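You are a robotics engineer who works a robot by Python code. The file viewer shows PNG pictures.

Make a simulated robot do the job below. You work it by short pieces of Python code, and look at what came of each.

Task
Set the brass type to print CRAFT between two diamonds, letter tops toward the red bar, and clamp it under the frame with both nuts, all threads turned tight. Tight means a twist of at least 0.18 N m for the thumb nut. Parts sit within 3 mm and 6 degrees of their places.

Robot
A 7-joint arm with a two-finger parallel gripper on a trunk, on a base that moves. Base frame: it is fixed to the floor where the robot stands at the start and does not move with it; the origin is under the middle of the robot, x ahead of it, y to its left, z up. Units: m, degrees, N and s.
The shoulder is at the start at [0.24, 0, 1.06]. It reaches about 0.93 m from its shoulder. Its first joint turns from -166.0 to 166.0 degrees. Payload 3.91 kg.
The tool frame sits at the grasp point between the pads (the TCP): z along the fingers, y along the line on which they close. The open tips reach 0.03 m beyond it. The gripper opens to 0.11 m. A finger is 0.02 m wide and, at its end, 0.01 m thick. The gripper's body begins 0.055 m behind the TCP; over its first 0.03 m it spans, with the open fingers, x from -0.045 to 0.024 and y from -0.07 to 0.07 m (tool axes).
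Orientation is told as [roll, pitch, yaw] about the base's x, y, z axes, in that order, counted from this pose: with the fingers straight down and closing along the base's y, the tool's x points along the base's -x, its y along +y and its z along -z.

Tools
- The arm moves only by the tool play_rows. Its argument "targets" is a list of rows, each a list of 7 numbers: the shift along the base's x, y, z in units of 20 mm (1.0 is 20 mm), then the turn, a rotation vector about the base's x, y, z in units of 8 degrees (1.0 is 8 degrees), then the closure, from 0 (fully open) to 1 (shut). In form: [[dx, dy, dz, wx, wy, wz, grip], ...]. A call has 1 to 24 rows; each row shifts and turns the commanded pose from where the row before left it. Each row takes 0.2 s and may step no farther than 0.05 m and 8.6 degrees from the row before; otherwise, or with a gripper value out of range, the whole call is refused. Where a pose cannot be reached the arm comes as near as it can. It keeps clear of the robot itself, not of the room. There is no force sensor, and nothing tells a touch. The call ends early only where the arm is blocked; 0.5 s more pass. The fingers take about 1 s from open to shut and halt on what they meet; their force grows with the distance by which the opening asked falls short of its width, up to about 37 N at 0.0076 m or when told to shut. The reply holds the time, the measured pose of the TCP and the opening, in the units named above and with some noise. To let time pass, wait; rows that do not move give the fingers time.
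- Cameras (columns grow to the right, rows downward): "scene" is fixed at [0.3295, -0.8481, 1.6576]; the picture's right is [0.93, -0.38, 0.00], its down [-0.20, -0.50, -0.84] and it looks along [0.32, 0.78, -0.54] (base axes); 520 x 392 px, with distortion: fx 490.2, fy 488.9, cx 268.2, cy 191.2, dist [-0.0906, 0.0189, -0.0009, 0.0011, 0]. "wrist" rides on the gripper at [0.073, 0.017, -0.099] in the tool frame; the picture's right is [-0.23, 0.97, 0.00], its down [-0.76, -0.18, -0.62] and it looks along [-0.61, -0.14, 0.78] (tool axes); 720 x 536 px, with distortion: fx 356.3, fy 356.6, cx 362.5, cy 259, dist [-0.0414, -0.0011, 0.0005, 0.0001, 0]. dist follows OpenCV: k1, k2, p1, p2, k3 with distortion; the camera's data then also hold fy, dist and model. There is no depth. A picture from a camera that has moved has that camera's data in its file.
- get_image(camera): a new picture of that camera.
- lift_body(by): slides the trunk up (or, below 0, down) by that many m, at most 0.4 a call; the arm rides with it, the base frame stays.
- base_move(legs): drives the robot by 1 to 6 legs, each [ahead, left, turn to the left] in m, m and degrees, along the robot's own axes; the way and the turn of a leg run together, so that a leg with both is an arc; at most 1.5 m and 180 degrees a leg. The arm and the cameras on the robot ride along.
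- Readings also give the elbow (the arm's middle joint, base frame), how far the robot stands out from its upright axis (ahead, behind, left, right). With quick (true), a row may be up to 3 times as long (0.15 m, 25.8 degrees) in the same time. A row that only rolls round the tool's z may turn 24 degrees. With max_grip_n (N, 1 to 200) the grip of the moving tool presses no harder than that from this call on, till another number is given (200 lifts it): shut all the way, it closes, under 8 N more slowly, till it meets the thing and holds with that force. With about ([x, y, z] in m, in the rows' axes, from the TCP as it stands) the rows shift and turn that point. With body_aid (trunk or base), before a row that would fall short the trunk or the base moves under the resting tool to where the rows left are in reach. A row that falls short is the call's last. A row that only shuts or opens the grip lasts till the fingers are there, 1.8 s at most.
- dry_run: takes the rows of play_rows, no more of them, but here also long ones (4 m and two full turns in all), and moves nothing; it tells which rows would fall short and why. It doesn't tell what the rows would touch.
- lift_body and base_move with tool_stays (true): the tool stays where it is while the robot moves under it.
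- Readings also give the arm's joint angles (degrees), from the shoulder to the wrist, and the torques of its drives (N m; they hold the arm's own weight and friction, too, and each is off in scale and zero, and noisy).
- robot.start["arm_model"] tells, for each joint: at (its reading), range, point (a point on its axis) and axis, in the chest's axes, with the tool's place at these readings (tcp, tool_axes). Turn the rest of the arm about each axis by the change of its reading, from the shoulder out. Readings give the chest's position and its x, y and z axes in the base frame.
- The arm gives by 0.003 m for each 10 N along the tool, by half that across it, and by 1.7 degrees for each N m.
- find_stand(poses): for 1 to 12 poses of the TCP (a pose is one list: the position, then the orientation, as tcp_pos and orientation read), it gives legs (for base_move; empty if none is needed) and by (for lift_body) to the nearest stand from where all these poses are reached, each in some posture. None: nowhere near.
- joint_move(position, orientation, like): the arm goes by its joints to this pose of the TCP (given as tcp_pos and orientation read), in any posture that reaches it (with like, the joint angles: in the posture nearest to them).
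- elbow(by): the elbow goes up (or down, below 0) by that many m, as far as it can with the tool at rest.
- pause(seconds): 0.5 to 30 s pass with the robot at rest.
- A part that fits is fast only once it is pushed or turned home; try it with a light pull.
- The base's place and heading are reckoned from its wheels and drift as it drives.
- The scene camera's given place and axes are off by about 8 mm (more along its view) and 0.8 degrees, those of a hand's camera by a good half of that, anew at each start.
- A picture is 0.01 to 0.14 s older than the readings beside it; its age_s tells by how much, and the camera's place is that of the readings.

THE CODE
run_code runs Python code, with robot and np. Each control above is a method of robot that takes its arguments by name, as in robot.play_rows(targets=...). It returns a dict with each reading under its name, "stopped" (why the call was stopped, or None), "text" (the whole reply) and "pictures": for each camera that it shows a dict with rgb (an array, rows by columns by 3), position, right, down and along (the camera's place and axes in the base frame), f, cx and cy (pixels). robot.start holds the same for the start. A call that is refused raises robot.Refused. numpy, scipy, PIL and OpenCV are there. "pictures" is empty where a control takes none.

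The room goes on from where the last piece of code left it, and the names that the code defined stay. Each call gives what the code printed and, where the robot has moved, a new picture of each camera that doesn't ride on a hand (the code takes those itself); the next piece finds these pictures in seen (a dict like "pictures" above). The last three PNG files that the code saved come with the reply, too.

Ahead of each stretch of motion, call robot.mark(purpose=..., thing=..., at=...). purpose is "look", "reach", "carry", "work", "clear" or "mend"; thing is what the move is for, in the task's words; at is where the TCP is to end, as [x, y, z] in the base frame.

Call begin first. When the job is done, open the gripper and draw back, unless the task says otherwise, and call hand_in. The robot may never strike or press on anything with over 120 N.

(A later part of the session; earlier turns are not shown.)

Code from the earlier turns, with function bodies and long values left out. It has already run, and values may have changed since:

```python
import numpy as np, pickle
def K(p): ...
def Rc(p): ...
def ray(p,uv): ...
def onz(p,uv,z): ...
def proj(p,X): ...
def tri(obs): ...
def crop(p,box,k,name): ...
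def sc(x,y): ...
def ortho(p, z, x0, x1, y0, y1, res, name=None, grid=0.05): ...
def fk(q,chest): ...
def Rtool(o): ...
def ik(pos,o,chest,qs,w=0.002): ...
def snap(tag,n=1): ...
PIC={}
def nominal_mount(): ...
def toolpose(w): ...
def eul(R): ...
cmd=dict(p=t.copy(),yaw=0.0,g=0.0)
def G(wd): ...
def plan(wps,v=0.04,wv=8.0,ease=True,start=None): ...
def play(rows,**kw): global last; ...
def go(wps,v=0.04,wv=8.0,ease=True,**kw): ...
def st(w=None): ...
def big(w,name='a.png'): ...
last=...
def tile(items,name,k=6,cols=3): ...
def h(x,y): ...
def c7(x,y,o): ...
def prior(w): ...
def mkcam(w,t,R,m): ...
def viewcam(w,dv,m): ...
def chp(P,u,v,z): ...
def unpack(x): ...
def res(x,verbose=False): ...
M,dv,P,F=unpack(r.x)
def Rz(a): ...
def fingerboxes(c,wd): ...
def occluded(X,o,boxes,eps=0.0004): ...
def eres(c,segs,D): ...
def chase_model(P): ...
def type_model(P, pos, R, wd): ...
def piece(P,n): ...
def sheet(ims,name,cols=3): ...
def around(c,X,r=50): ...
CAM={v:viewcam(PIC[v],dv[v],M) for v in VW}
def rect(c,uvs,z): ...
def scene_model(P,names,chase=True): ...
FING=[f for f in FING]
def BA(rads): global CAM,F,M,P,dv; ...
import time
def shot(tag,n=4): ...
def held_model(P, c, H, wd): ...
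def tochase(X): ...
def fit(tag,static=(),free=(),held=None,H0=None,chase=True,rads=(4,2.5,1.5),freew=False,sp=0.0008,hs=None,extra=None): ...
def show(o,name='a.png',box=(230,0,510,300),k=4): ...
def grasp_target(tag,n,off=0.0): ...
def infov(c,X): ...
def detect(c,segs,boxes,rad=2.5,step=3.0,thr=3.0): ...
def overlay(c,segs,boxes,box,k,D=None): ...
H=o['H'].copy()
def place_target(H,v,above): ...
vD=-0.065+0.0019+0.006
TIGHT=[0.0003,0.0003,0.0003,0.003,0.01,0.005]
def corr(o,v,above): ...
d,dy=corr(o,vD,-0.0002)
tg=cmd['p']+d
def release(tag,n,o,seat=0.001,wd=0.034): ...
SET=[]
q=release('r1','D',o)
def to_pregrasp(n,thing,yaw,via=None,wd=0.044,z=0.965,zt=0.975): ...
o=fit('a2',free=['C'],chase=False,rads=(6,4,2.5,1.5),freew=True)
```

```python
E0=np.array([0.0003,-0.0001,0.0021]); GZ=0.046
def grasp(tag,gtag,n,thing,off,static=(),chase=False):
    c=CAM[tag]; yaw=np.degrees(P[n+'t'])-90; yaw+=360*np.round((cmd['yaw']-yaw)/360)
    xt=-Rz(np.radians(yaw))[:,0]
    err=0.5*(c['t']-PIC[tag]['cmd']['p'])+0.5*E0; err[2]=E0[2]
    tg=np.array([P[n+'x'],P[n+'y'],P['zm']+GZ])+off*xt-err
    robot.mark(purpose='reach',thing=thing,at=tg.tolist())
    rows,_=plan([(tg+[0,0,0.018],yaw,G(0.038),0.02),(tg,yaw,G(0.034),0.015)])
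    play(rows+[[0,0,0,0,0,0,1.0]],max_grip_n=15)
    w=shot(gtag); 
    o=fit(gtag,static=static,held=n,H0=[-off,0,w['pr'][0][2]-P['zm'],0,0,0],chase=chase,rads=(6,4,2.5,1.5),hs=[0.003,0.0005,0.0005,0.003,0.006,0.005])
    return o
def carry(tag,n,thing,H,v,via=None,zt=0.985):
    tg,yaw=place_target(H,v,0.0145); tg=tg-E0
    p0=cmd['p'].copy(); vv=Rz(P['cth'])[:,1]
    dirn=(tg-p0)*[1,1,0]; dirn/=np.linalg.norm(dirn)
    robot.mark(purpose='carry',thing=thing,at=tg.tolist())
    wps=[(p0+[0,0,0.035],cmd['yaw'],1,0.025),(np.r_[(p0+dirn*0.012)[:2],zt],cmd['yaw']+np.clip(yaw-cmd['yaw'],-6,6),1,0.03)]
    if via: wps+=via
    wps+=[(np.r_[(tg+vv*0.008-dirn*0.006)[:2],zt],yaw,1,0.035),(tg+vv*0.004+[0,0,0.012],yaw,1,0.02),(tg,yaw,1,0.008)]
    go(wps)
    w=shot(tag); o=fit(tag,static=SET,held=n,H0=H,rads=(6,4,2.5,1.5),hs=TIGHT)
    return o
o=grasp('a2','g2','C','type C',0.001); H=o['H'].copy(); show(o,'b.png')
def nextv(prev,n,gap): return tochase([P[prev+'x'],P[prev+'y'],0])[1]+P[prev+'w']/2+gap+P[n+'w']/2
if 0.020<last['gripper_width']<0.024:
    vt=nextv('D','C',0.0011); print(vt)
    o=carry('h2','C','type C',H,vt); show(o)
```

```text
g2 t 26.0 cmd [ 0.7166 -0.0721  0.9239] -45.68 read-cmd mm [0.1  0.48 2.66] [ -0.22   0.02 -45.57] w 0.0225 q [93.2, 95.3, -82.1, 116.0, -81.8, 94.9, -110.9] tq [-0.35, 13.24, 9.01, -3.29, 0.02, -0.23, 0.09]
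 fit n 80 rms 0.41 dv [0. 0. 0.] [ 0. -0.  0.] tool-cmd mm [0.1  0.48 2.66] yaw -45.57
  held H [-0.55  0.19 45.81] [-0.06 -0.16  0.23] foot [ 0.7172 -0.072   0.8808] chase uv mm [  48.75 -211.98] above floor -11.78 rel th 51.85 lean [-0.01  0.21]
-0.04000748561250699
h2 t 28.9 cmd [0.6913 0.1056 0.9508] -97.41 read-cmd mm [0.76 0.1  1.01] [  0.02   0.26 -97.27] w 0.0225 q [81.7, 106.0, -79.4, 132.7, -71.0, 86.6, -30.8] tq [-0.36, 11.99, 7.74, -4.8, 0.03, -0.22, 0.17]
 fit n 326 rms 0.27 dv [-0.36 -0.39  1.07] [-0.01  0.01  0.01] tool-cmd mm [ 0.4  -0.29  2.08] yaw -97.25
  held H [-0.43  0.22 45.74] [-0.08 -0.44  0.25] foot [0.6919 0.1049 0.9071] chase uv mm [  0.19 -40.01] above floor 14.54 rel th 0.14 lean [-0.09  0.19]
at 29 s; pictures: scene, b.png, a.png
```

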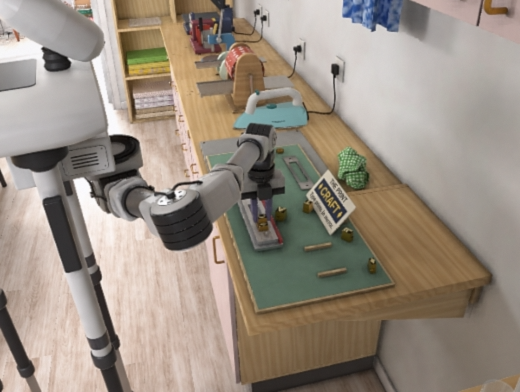

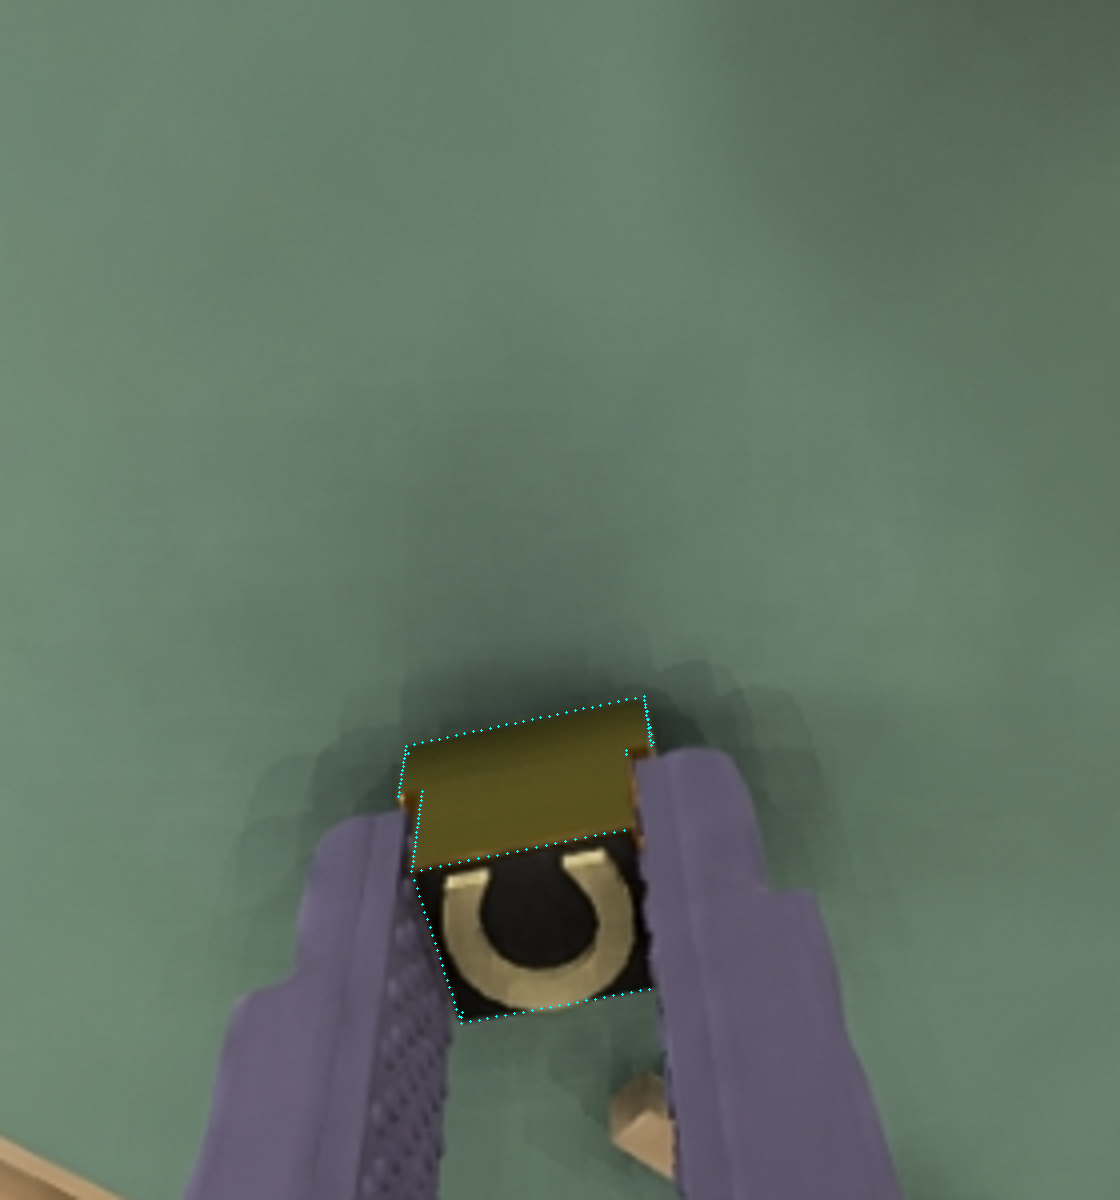

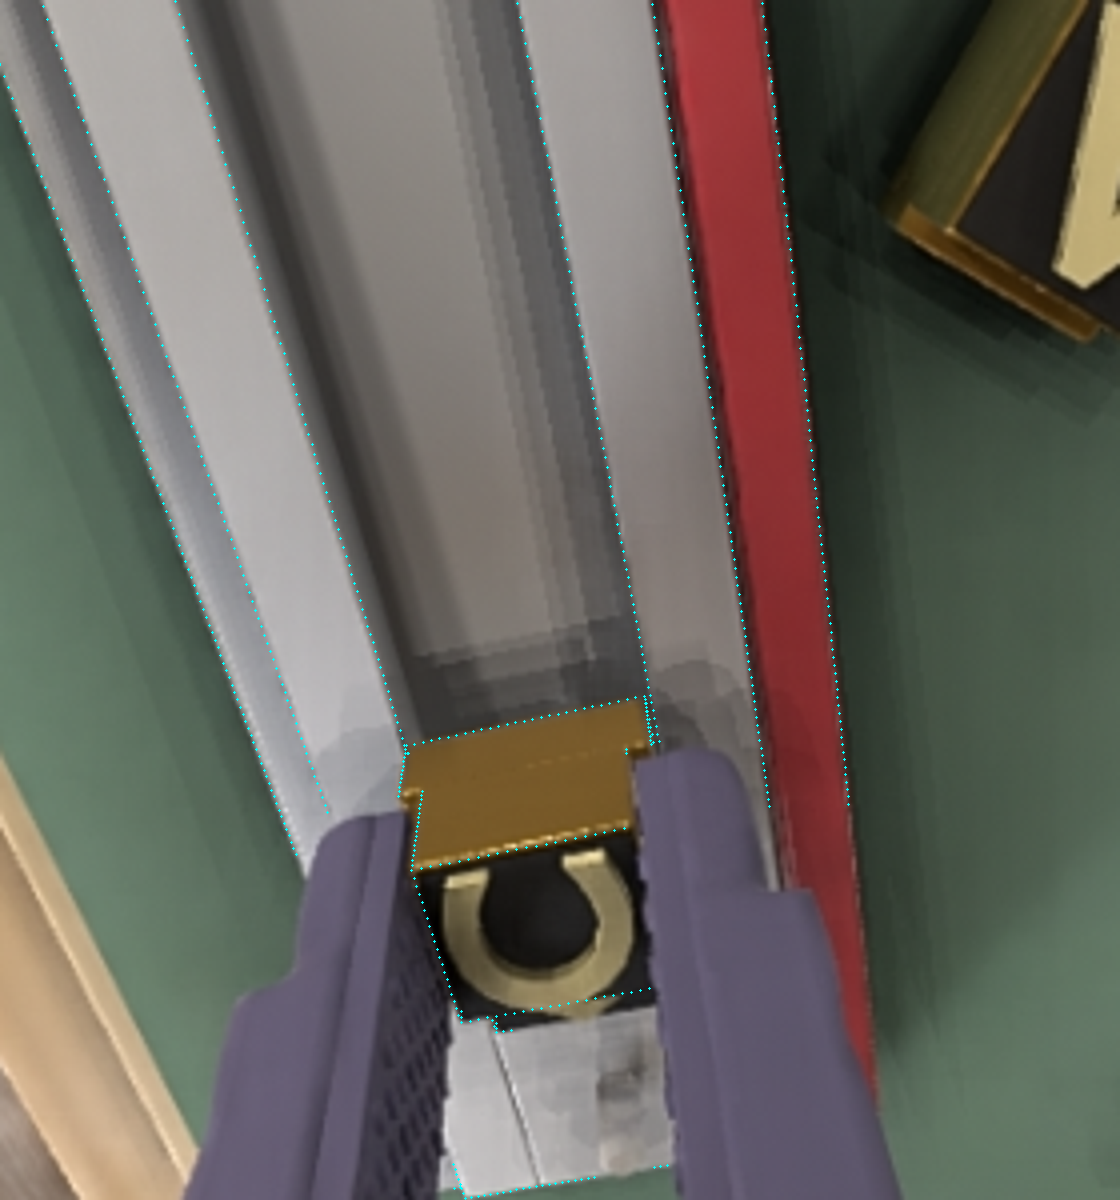

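```python
def insert(tag,n,thing,o,H,v):
    d,dy=corr(o,v,-0.0008)
    err=o['c']['t']-o['c']['cmd']['p']
    d[:2]+=0.6*(err-E0)[:2]; d[2]+=0.5*(err-E0)[2]
    if abs(dy)<0.4: dy=0
    tg=cmd['p']+d; print(' move mm',(d*1000).round(2),dy)
    robot.mark(purpose='carry',thing=thing,at=tg.tolist())
    go([(cmd['p']+[d[0],d[1],-0.0015],cmd['yaw']+dy,1,0.0015),(tg,cmd['yaw']+dy,1,0.004)],ease=False)
    w=shot(tag); return fit(tag,static=SET,held=n,H0=H,rads=(4,2.5,1.5),hs=[0.0005,0.0003,0.001,0.003,0.02,0.005])
def isdown(o,H): return abs(o['pos'][2]-P['zf']+0.0004)<0.001 and abs(o['H'][2]-H[2])<0.001 and abs(tochase(o['pos'])[0])<0.001
def release(tag,n,o,thing,wd=0.034):
    robot.mark(purpose='clear',thing=thing,at=cmd['p'].tolist())
    play([[0,0,0,0,0,0,G(wd)]])
    P[n+'x'],P[n+'y']=o['pos'][:2]; P[n+'t']=o['th']; P[n+'z']=P['zf']-0.0003
    w=shot(tag); q=fit(tag,static=[k for k in SET if k!=n],free=[n],rads=(4,2.5,1.5))
    if n not in SET: SET.append(n)
    return q
o=insert('p2','C','type C',o,H,vt); show(o,'c.png')
if isdown(o,H):
    q=release('r2','C',o,'type C'); show(q)
    to_pregrasp('R','type R',-191.7)
    w=shot('a3'); o=fit('a3',free=['R'],chase=True,static=SET+['A'],rads=(6,4,2.5,1.5),freew=True); show(o,'b.png',(0,0,720,380),2)
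```

```text
move mm [ -0.13  -0.09 -15.35] 0
p2 t 30.2 cmd [0.6912 0.1055 0.9354] -97.41 read-cmd mm [ 0.98 -0.42  2.27] [ -0.03   0.18 -97.25] w 0.0225 q [81.4, 105.2, -81.5, 133.3, -73.1, 85.5, -30.4] tq [-0.26, 11.66, 6.61, -3.99, -0.2, -0.37, 0.19]
 fit n 347 rms 0.32 dv [-0.27  0.24  1.03] [ 0.01 -0.02 -0.06] tool-cmd mm [ 0.71 -0.18  3.3 ] yaw -97.30
  held H [-0.59  0.12 45.96] [-0.03 -0.72  0.15] foot [0.6919 0.1046 0.8927] chase uv mm [  0.24 -40.28] above floor 0.20 rel th 0.18 lean [-0.03  0.53]
r2 t 31.0 cmd [0.6912 0.1055 0.9354] -97.41 read-cmd mm [ 0.9  -0.11  1.36] [ -0.11   0.13 -97.32] w 0.0336 q [81.4, 105.2, -81.7, 133.3, -73.2, 85.5, -30.3] tq [-0.16, 11.27, 7.74, -4.41, -0.07, -0.39, 0.15]
 fit n 432 rms 0.41 dv [-0.2  -0.06  0.86] [ 0.01 -0.18  0.04] tool-cmd mm [ 0.7  -0.17  2.22] yaw -97.28
   C 0.6918 0.1047 -8.31 w 0.0193 chase uv mm [  0.13 -40.2 ] rel -0.67
a3 t 34.3 cmd [0.7774 0.2917 0.965 ] -191.7 read-cmd mm [ 0.43 -0.58 -0.96] [  0.15   0.19 168.16] w 0.0434 q [44.5, 107.3, -84.0, 114.9, -72.0, 88.1, 82.9] tq [0.03, 13.42, 8.33, -4.33, -0.21, -0.37, 0.16]
 fit n 454 rms 0.46 dv [ 0.68 -1.16 -0.26] [ 0.05 -0.07 -0.48] tool-cmd mm [ 1.11 -1.74 -1.22] yaw 167.68
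   R 0.7787 0.2906 -102.37 w 0.0211 chase uv mm [ 61.53 155.57] rel -94.73
at 34 s; pictures: scene, c.png, a.png, b.png
```

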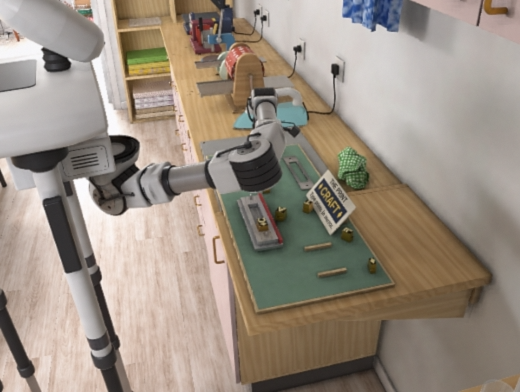

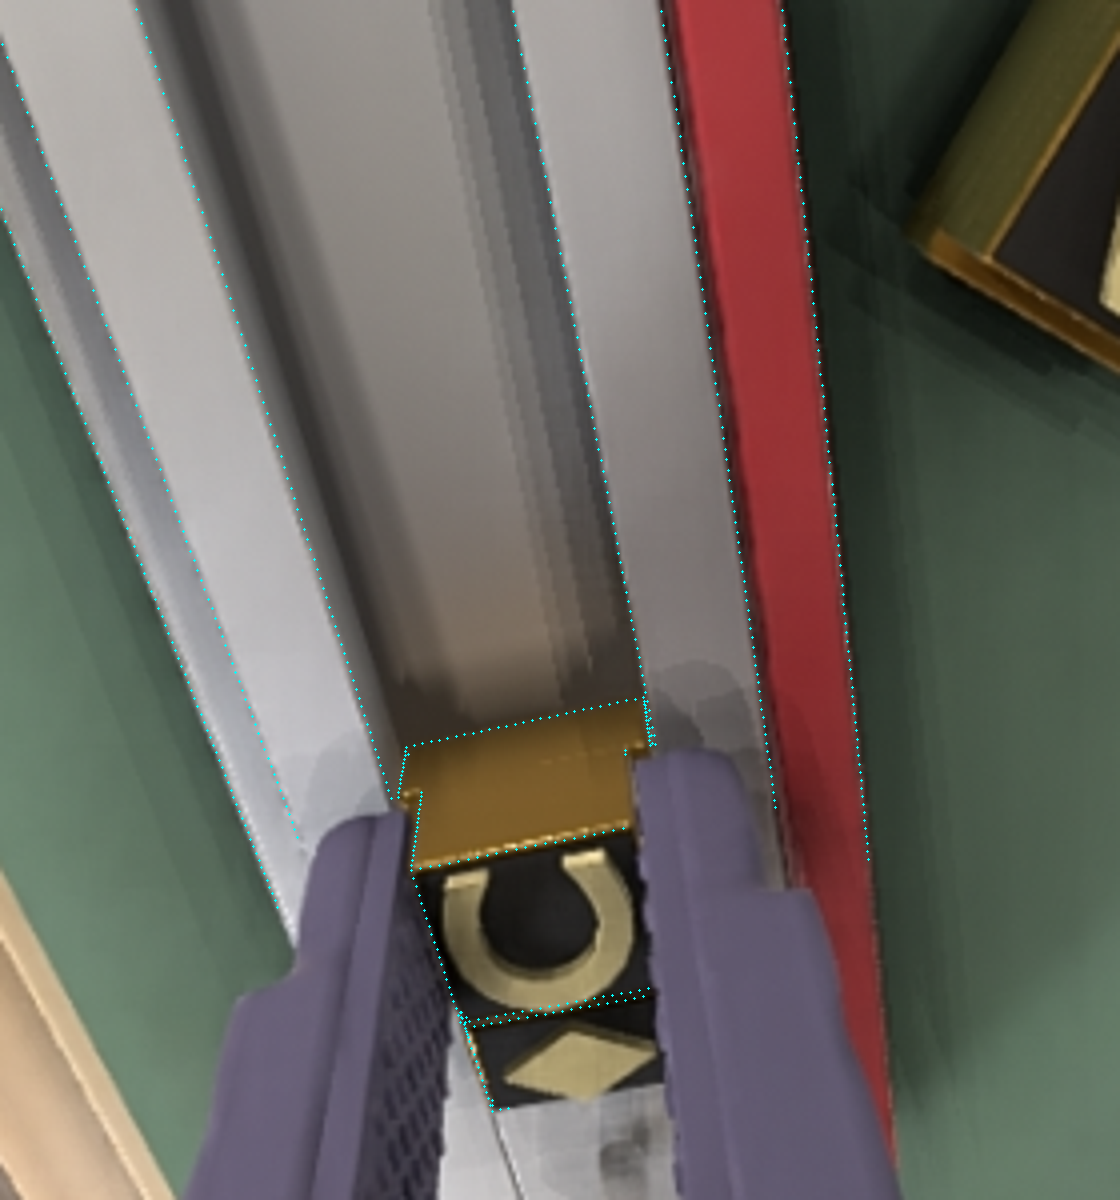

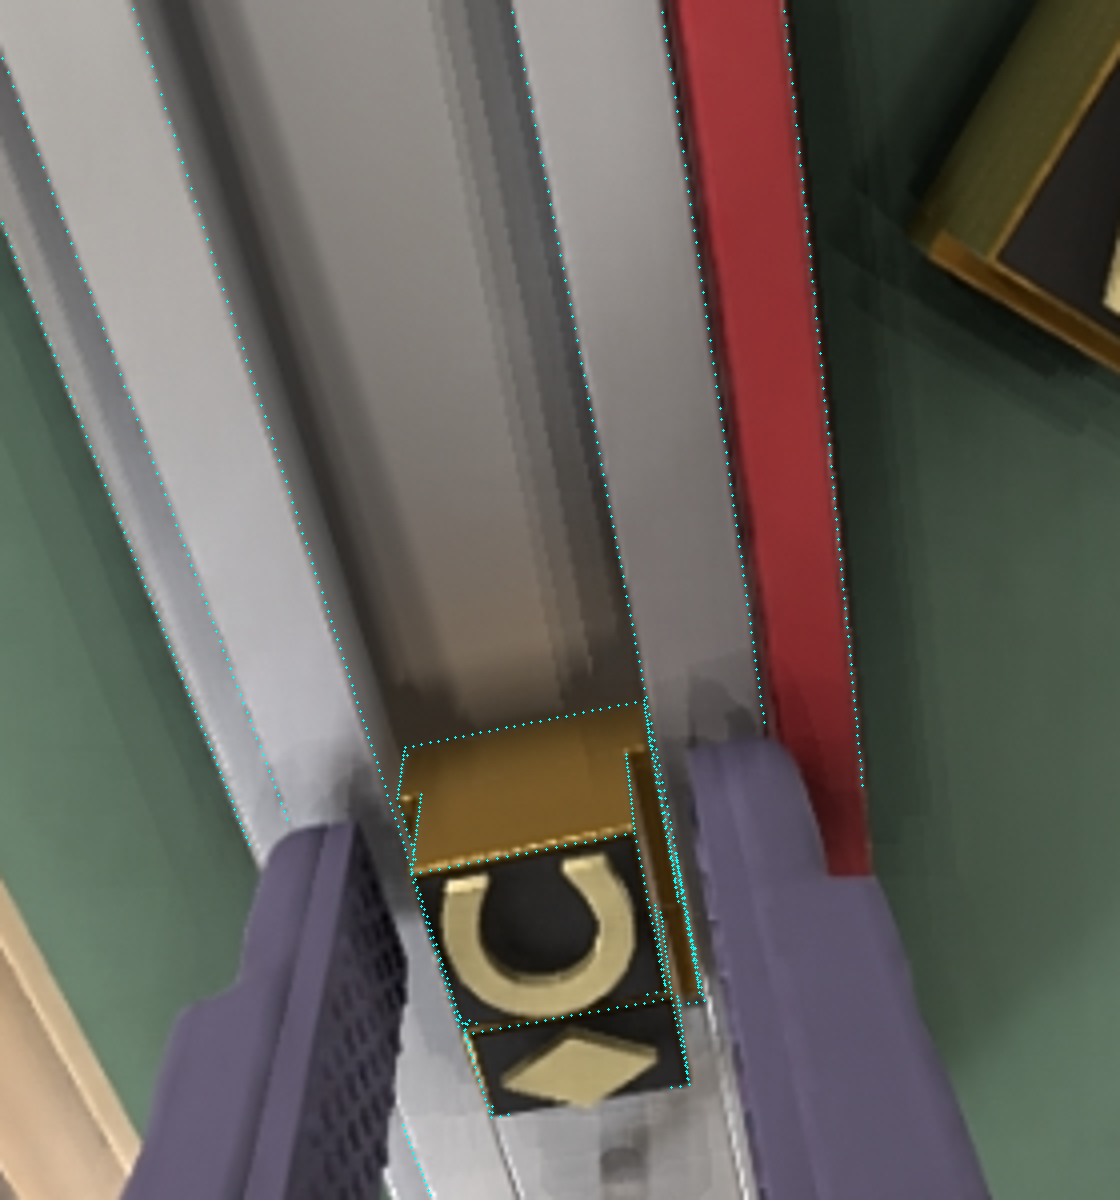

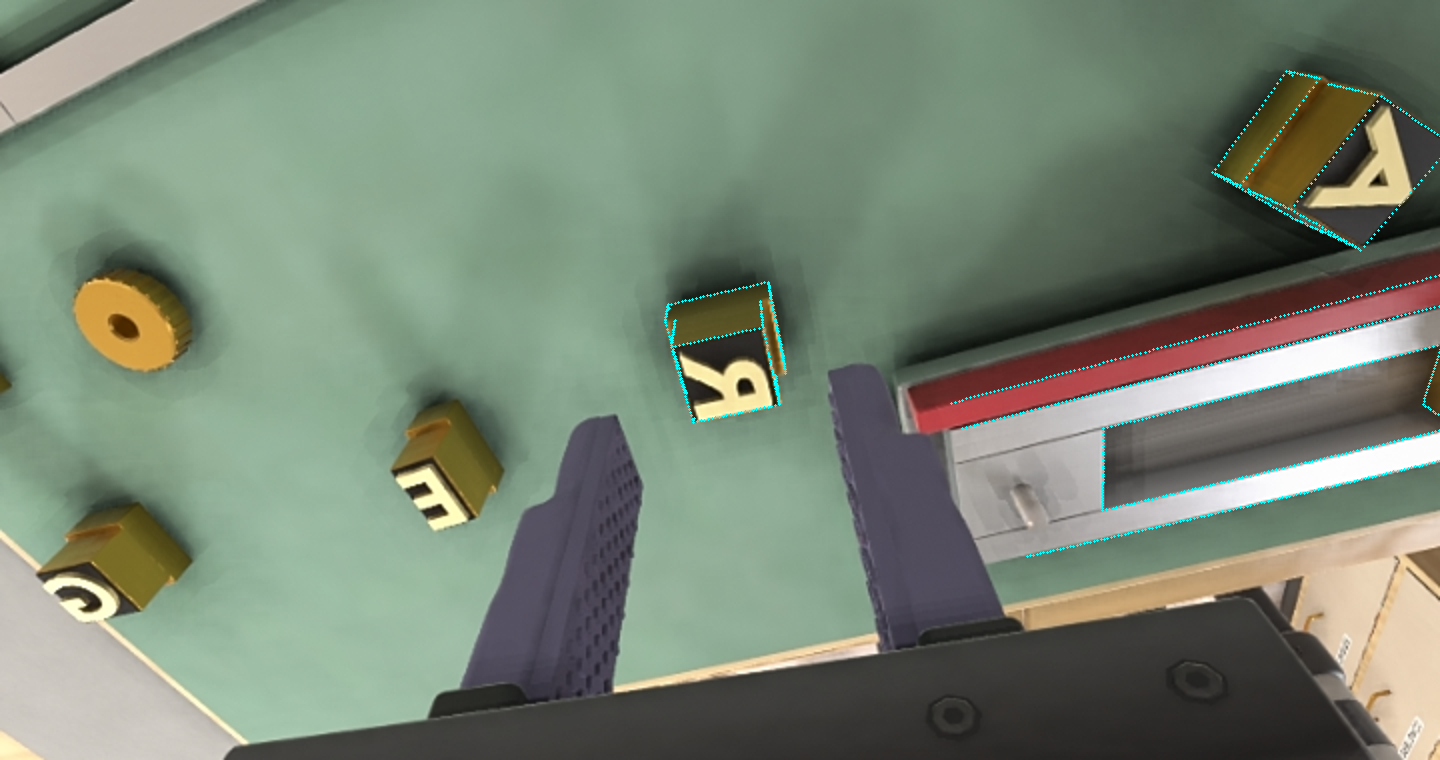

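```python
from scipy.sparse import lil_matrix
for n,(x,y,t) in dict(D0=(0.6538,-0.0180,21.37),C0=(0.7169,-0.0733,45)).items():
    P[n+'x']=x;P[n+'y']=y;P[n+'t']=np.radians(t);P[n+'w']=P[n[0]+'w']
SEE={'w1':['A','R','T'],'w2':['A','R','E','T'],'w3':['A','T','C0'],'w4':['C0'],'w5':['D0'],'r1':['D','A'],'a2':['C0'],'r2':['D','C','A'],'a3':['R','A','E','C']}
def BA2(SEE,rads=(2,1.5),fixed=('ur0','Lr','fx','fz','fy'),spos=0.0006,srot=0.08,extra=None,ekeys=()):
    global M
    VW=list(SEE); names=sorted({n for v in VW for n in SEE[v]})
    keys=['cx','cy','cth','zb','Lb','Wb','Ls','Ws','zf','zr','ur1','zp','Lp','Wp','zm','D1','D2','hs','ht','fx','fz','fy']+[n+s for n in names for s in 'xytw']+[n+'z' for n in names if n+'z' in P]+list(ekeys)
    def model(Pp,v):
        S,B=scene_model(Pp,SEE[v])
        if extra: s,b=extra(Pp,v); S+=s;B+=b
        return S,B
    for rad in rads:
        DET={v:detect(viewcam(PIC[v],dv[v],M),*model(P,v),rad=rad) for v in VW}
        g0=np.r_[M,[P[k] for k in keys]]; ng=len(g0)
        def vres(v,g,d):
            Pp=dict(P);Pp.update(zip(keys,g[6:])); c=viewcam(PIC[v],d,g[:6])
            r=[d[:3]/spos,d[3:]/np.radians(srot),eres(c,model(Pp,v)[0],DET[v])/0.8]
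            for v_,sx,sy,uv in FING:
                if v_==v: r.append((proj(c,c['t']+c['R']@np.array([sx*Pp['fx'],sy*(PIC[v]['last']['gripper_width']/2+Pp['fy']),Pp['fz']]))[0]-uv)/0.5)
            return np.concatenate(r)
        def gres(g):
            Pp=dict(zip(keys,g[6:])); return np.r_[g[:3]/0.004,g[3:6]/np.radians(0.5),(Pp['fz']-0.03)/0.0005,(Pp['fx']-0.01)/0.001,Pp['fy']/0.0005,(g-g0)/0.03]
        g=g0.copy()
        for it in range(3):
            N=ng+6*len(VW); Hh=np.zeros((N,N)); b=np.zeros(N); e=1e-6
            r0=gres(g); J=np.array([(gres(g+e*np.eye(ng)[i])-r0)/e for i in range(ng)]).T; Hh[:ng,:ng]+=J.T@J; b[:ng]+=J.T@r0
            for iv,v in enumerate(VW):
                r0=vres(v,g,dv[v]); J=np.zeros((len(r0),N))
                for i in range(ng):
                    if i>=6+22 and keys[i-6] not in ekeys and keys[i-6][:-1] not in SEE[v]: continue
                    J[:,i]=(vres(v,g+e*np.eye(ng)[i],dv[v])-r0)/e
                for i in range(6): J[:,ng+6*iv+i]=(vres(v,g,dv[v]+e*np.eye(6)[i])-r0)/e
                wt=1/np.sqrt(1+r0**2); Hh+=J.T@(J*wt[:,None]); b+=J.T@(r0*wt)
            dx=-np.linalg.solve(Hh,b); g+=dx[:ng]
            for iv,v in enumerate(VW): dv[v]=dv[v]+dx[ng+6*iv:ng+6*iv+6]
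        M=g[:6].copy(); P.update(zip(keys,g[6:]))
    sd=np.sqrt(np.diag(np.linalg.inv(Hh)))
    print('mount',M[:3]*1000,np.degrees(M[3:]),'sd',sd[:3]*1000,np.degrees(sd[3:6]))
    for v in VW:
        CAM[v]=viewcam(PIC[v],dv[v],M); e=eres(CAM[v],model(P,v)[0],DET[v]); print(v,(dv[v][:3]*1000).round(2),np.degrees(dv[v][3:]).round(2),len(e),np.std(e).round(2),'tool-cmd',((CAM[v]['t']-PIC[v]['cmd']['p'])*1000).round(2))
    print(', '.join('%s %.4f(%.1f)'%(k,np.degrees(P[k]) if k[-1]=='t' and k not in('ht','Lst') or k=='cth' else P[k],sd[6+i]*1000) for i,k in enumerate(keys)))
t0=time.time(); BA2(SEE); print(time.time()-t0)
for n in SET: print(n,tochase([P[n+'x'],P[n+'y'],P[n+'z']-P['zf']])*1000)
```

```text
mount [ 6.4977  0.1745 -3.0668] [-0.0893 -0.0621 -0.1361] sd [0.307  0.197  0.6493] [0.0593 0.065  0.0637]
w1 [0.02 0.42 0.95] [-0.11 -0.02  0.02] 316 0.32 tool-cmd [0.13 0.05 1.7 ]
w2 [-0.74 -0.17 -0.58] [-0.01  0.    0.1 ] 578 0.44 tool-cmd [-0.58  0.69  1.46]
w3 [-0.08  0.43 -0.3 ] [-0.01  0.01 -0.  ] 562 0.31 tool-cmd [1.29 0.46 1.58]
w4 [ 0.12 -0.34  0.19] [-0.02 -0.   -0.02] 118 0.42 tool-cmd [-0.33  0.03 -0.33]
w5 [-0.12 -0.02 -0.27] [-0.01 -0.01 -0.02] 246 0.35 tool-cmd [ 0.51 -0.24  0.3 ]
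r1 [-0.09  0.14 -0.36] [ 0.05 -0.07 -0.02] 436 0.35 tool-cmd [ 0.77 -0.49  1.95]
a2 [ 0.18 -0.02  0.38] [ 0.01 -0.04  0.01] 106 0.42 tool-cmd [-0.75 -0.04  2.54]
r2 [-0.07 -0.04  0.42] [ 0.02 -0.38  0.04] 583 0.42 tool-cmd [ 0.83 -0.15  1.78]
a3 [ 0.93 -0.32 -0.12] [ 0.16 -0.02 -0.24] 526 0.49 tool-cmd [ 1.36 -0.91 -1.08]
cx 0.6973(0.2), cy 0.1446(0.3), cth -7.5705(1.2), zb 0.9035(0.7), Lb 0.1052(0.1), Wb 0.0259(0.0), Ls 0.0650(0.1), Ws 0.0147(0.0), zf 0.8924(0.9), zr 0.9050(0.7), ur1 0.0352(0.1), zp 0.8902(0.7), Lp 0.1153(0.1), Wp 0.0359(0.1), zm 0.8795(0.7), D1 0.0112(0.0), D2 0.0139(0.0), hs 0.0123(0.2), ht 0.0279(0.1), fx 0.0093(0.1), fz 0.0300(0.5), fy 0.0007(0.1), Ax 0.7643(0.3), Ay 0.1464(0.3), At -136.6088(2.6), Aw 0.0245(0.1), Cx 0.6920(0.3), Cy 0.1048(0.5), Ct -8.2248(5.9), Cw 0.0195(0.3), C0x 0.7176(0.3), C0y -0.0735(0.4), C0t 45.0841(4.5), C0w 0.0196(0.1), Dx 0.6899(0.3), Dy 0.0872(0.4), Dt -7.6494(6.5), Dw 0.0124(0.1), D0x 0.6533(0.3), D0y -0.0182(0.4), D0t 21.3967(9.6), D0w 0.0121(0.2), Ex 0.7791(0.4), Ey 0.3818(0.4), Et -5.8906(7.2), Ew 0.0136(0.1), Rx 0.7785(0.3), Ry 0.2916(0.3), Rt -101.9763(5.4), Rw 0.0212(0.1), Tx 0.8484(0.4), Ty 0.1502(0.4), Tt -144.0858(8.3), Tw 0.0184(0.2), Cz 0.8921(0.9), Dz 0.8910(0.9)
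5.259469985961914
D [  0.2275 -57.9155  -1.3626]
C [ -0.0078 -40.2096  -0.2547]
at 34 s; pictures: none, as the robot has not moved
```

```python
P['Dz']=P['Cz']=P['zf']-0.0004; P['Dy']=0.0880; P['Dx']=0.6900; P['Dw']=0.0121
YS=np.degrees(P['cth'])-90; E0=np.array([0.0005,-0.0002,0.0018])
o=grasp('a3','g3','R','type R',0.0005,static=['E'],chase=True); H=o['H'].copy(); show(o,'b.png')
if 0.020<last['gripper_width']<0.024:
    vt=nextv('C','R',0.0009); print(vt)
    o=carry('h3','R','type R',H,vt); show(o)
```

```text
g3 t 36.9 cmd [0.778  0.2921 0.9237] -191.98 read-cmd mm [ 1.54 -0.03  0.06] [ -0.31  -0.07 168.19] w 0.0226 q [44.1, 104.7, -88.4, 116.2, -76.0, 84.7, 83.5] tq [-0.06, 13.57, 8.94, -4.37, -0.12, -0.19, 0.24]
 fit n 358 rms 0.29 dv [0.47 0.22 0.26] [0.06 0.01 0.24] tool-cmd mm [2.01 0.19 0.32] yaw 168.43
  held H [-1.62  0.1  43.89] [0.01 0.   0.04] foot [0.7784 0.2928 0.8802] chase uv mm [ 60.92 157.55] above floor -12.20 rel th -94.04 lean [ 0.06 -0.38]
-0.018967887875877644
h3 t 40.8 cmd [0.6944 0.1276 0.949 ] -97.53 read-cmd mm [ 1.43 -0.27  1.34] [ -0.03   0.   -97.58] w 0.0226 q [75.4, 95.5, -75.1, 132.7, -75.8, 97.1, -23.5] tq [-0.31, 11.85, 7.37, -4.45, -0.05, -0.38, 0.2]
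 fit n 340 rms 0.26 dv [-0.3  -0.32 -0.04] [ 0.02 -0.04 -0.05] tool-cmd mm [ 1.13 -0.59  1.3 ] yaw -97.63
  held H [-1.53  0.09 43.88] [ 0.04 -0.28  0.  ] foot [0.6954 0.1254 0.9064] chase uv mm [  0.65 -19.26] above floor 14.01 rel th -0.06 lean [0.03 0.25]
at 41 s; pictures: scene, b.png, a.png
```

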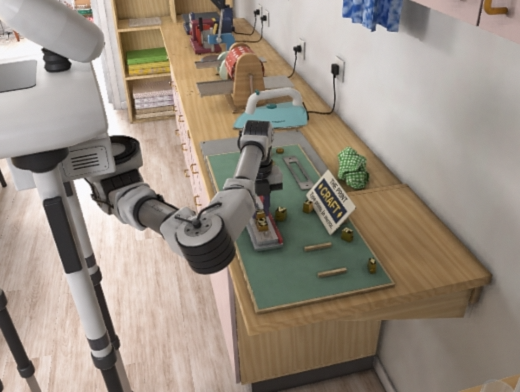

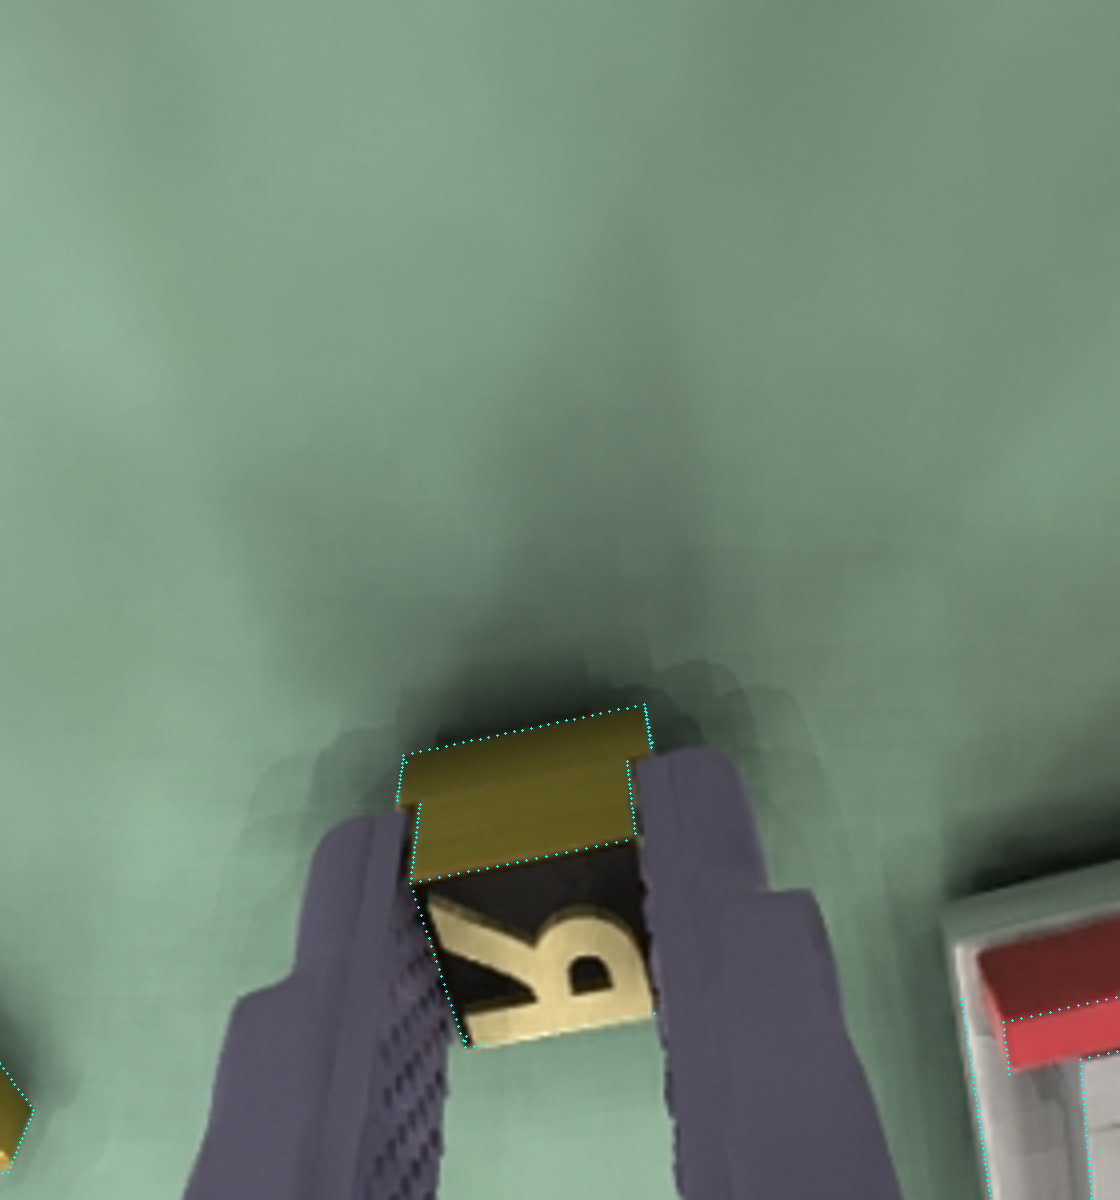

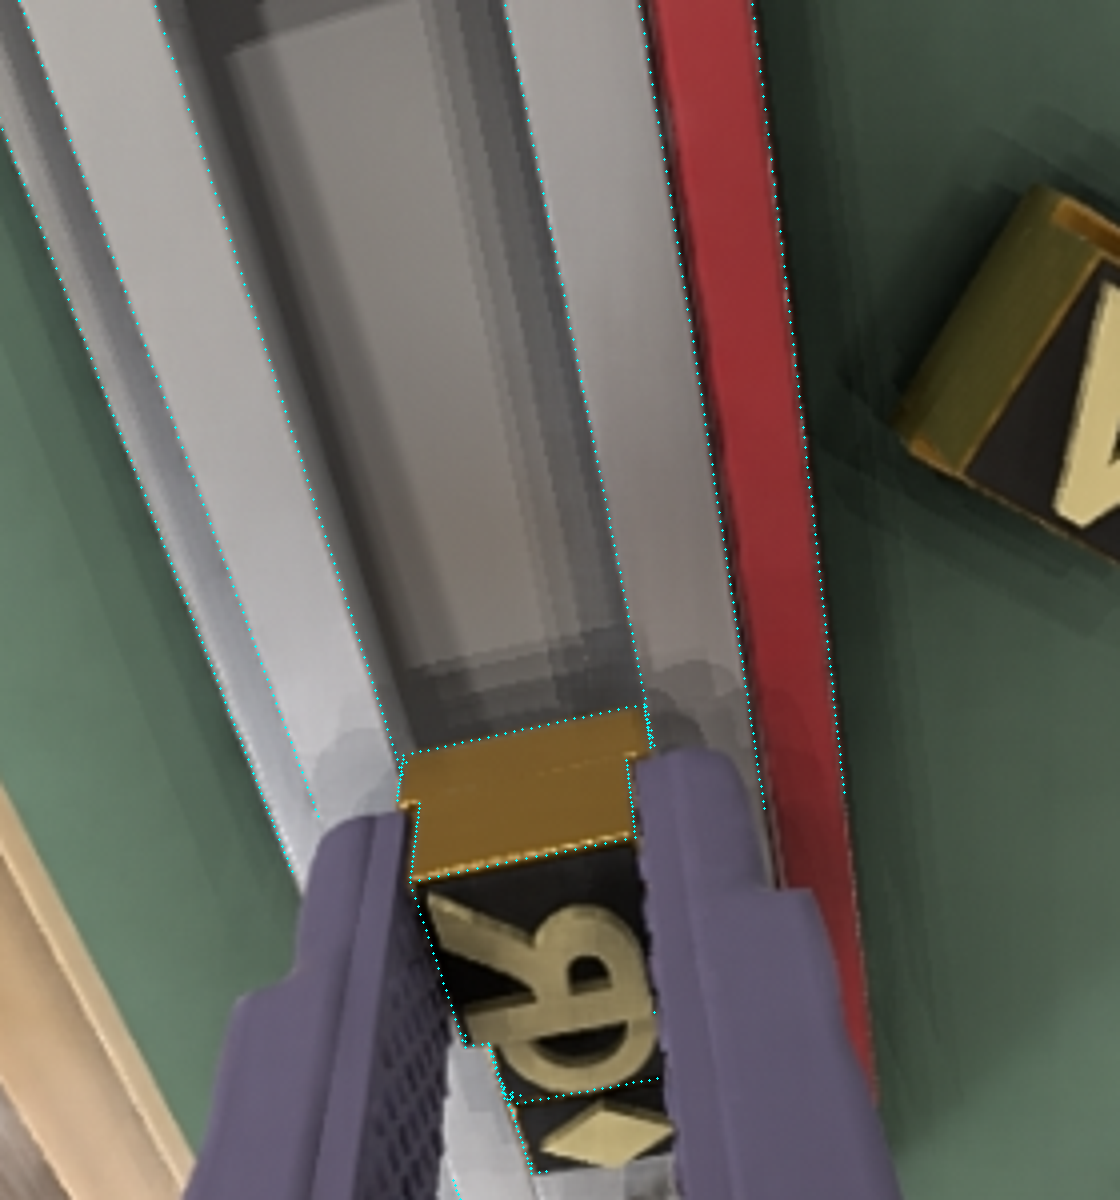

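```python
E0=np.array([0.0008,-0.0003,0.0018])
def isdown(o,H): return abs(o['pos'][2]-P['zf']+0.0002)<0.001 and abs(o['H'][2]-H[2])<0.001 and abs(tochase(o['pos'])[0])<0.001
o=insert('p3','R','type R',o,H,vt); show(o,'c.png')
if isdown(o,H):
    q=release('r3','R',o,'type R',0.031); show(q)
    to_pregrasp('A','type A',-226.6,wd=0.042)
    w=shot('a4'); o=fit('a4',free=['A'],chase=True,static=SET,rads=(6,4,2.5,1.5),freew=True); show(o,'b.png',(0,0,720,380),2)
    print(last['elbow'])
```

```text
move mm [ -0.41   0.2  -15.06] 0
p3 t 42.1 cmd [0.694  0.1278 0.9339] -97.53 read-cmd mm [ 0.49 -1.76  2.47] [ -0.09  -0.06 -97.6 ] w 0.0226 q [75.8, 94.5, -77.2, 133.5, -77.8, 96.2, -23.5] tq [-0.43, 11.94, 6.53, -3.16, 0.04, -0.25, 0.14]
 fit n 342 rms 0.30 dv [ 0.22  1.15 -0.28] [-0.02 -0.05 -0.09] tool-cmd mm [ 0.71 -0.61  2.19] yaw -97.69
  held H [-1.38  0.28 43.52] [-0.08 -0.57  0.04] foot [0.6948 0.1256 0.8926] chase uv mm [  0.   -19.22] above floor 0.21 rel th -0.16 lean [-0.04  0.64]
r3 t 42.8 cmd [0.694  0.1278 0.9339] -97.53 read-cmd mm [ 0.2  -0.84  1.23] [ -0.08  -0.09 -97.59] w 0.0309 q [75.7, 94.5, -77.3, 133.6, -77.9, 96.1, -23.4] tq [0.53, 11.36, 7.21, -2.85, -0.14, -0.39, 0.1]
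 fit n 482 rms 0.48 dv [0.39 0.68 0.07] [-0.   -0.43  0.03] tool-cmd mm [ 0.59 -0.17  1.3 ] yaw -97.56
   R 0.6946 0.1258 -9.50 w 0.0212 chase uv mm [ -0.14 -19.04] rel -1.93
a4 t 46.9 cmd [0.7643 0.1464 0.965 ] -226.6 read-cmd mm [ 0.58 -0.44  1.71] [ -0.01  -0.07 133.36] w 0.0417 q [67.1, 107.1, -81.7, 119.9, -71.0, 88.4, 100.4] tq [-0.54, 12.82, 7.76, -4.56, -0.18, -0.36, 0.13]
 fit n 595 rms 0.60 dv [-0.16  0.65  0.17] [-0.51  0.   -0.04] tool-cmd mm [0.41 0.21 1.88] yaw 133.32
   A 0.7642 0.1465 -136.16 w 0.0242 chase uv mm [66.06 10.71] rel -128.59
[0.5245, -0.1236, 1.1691]
at 47 s; pictures: scene, c.png, a.png, b.png
```

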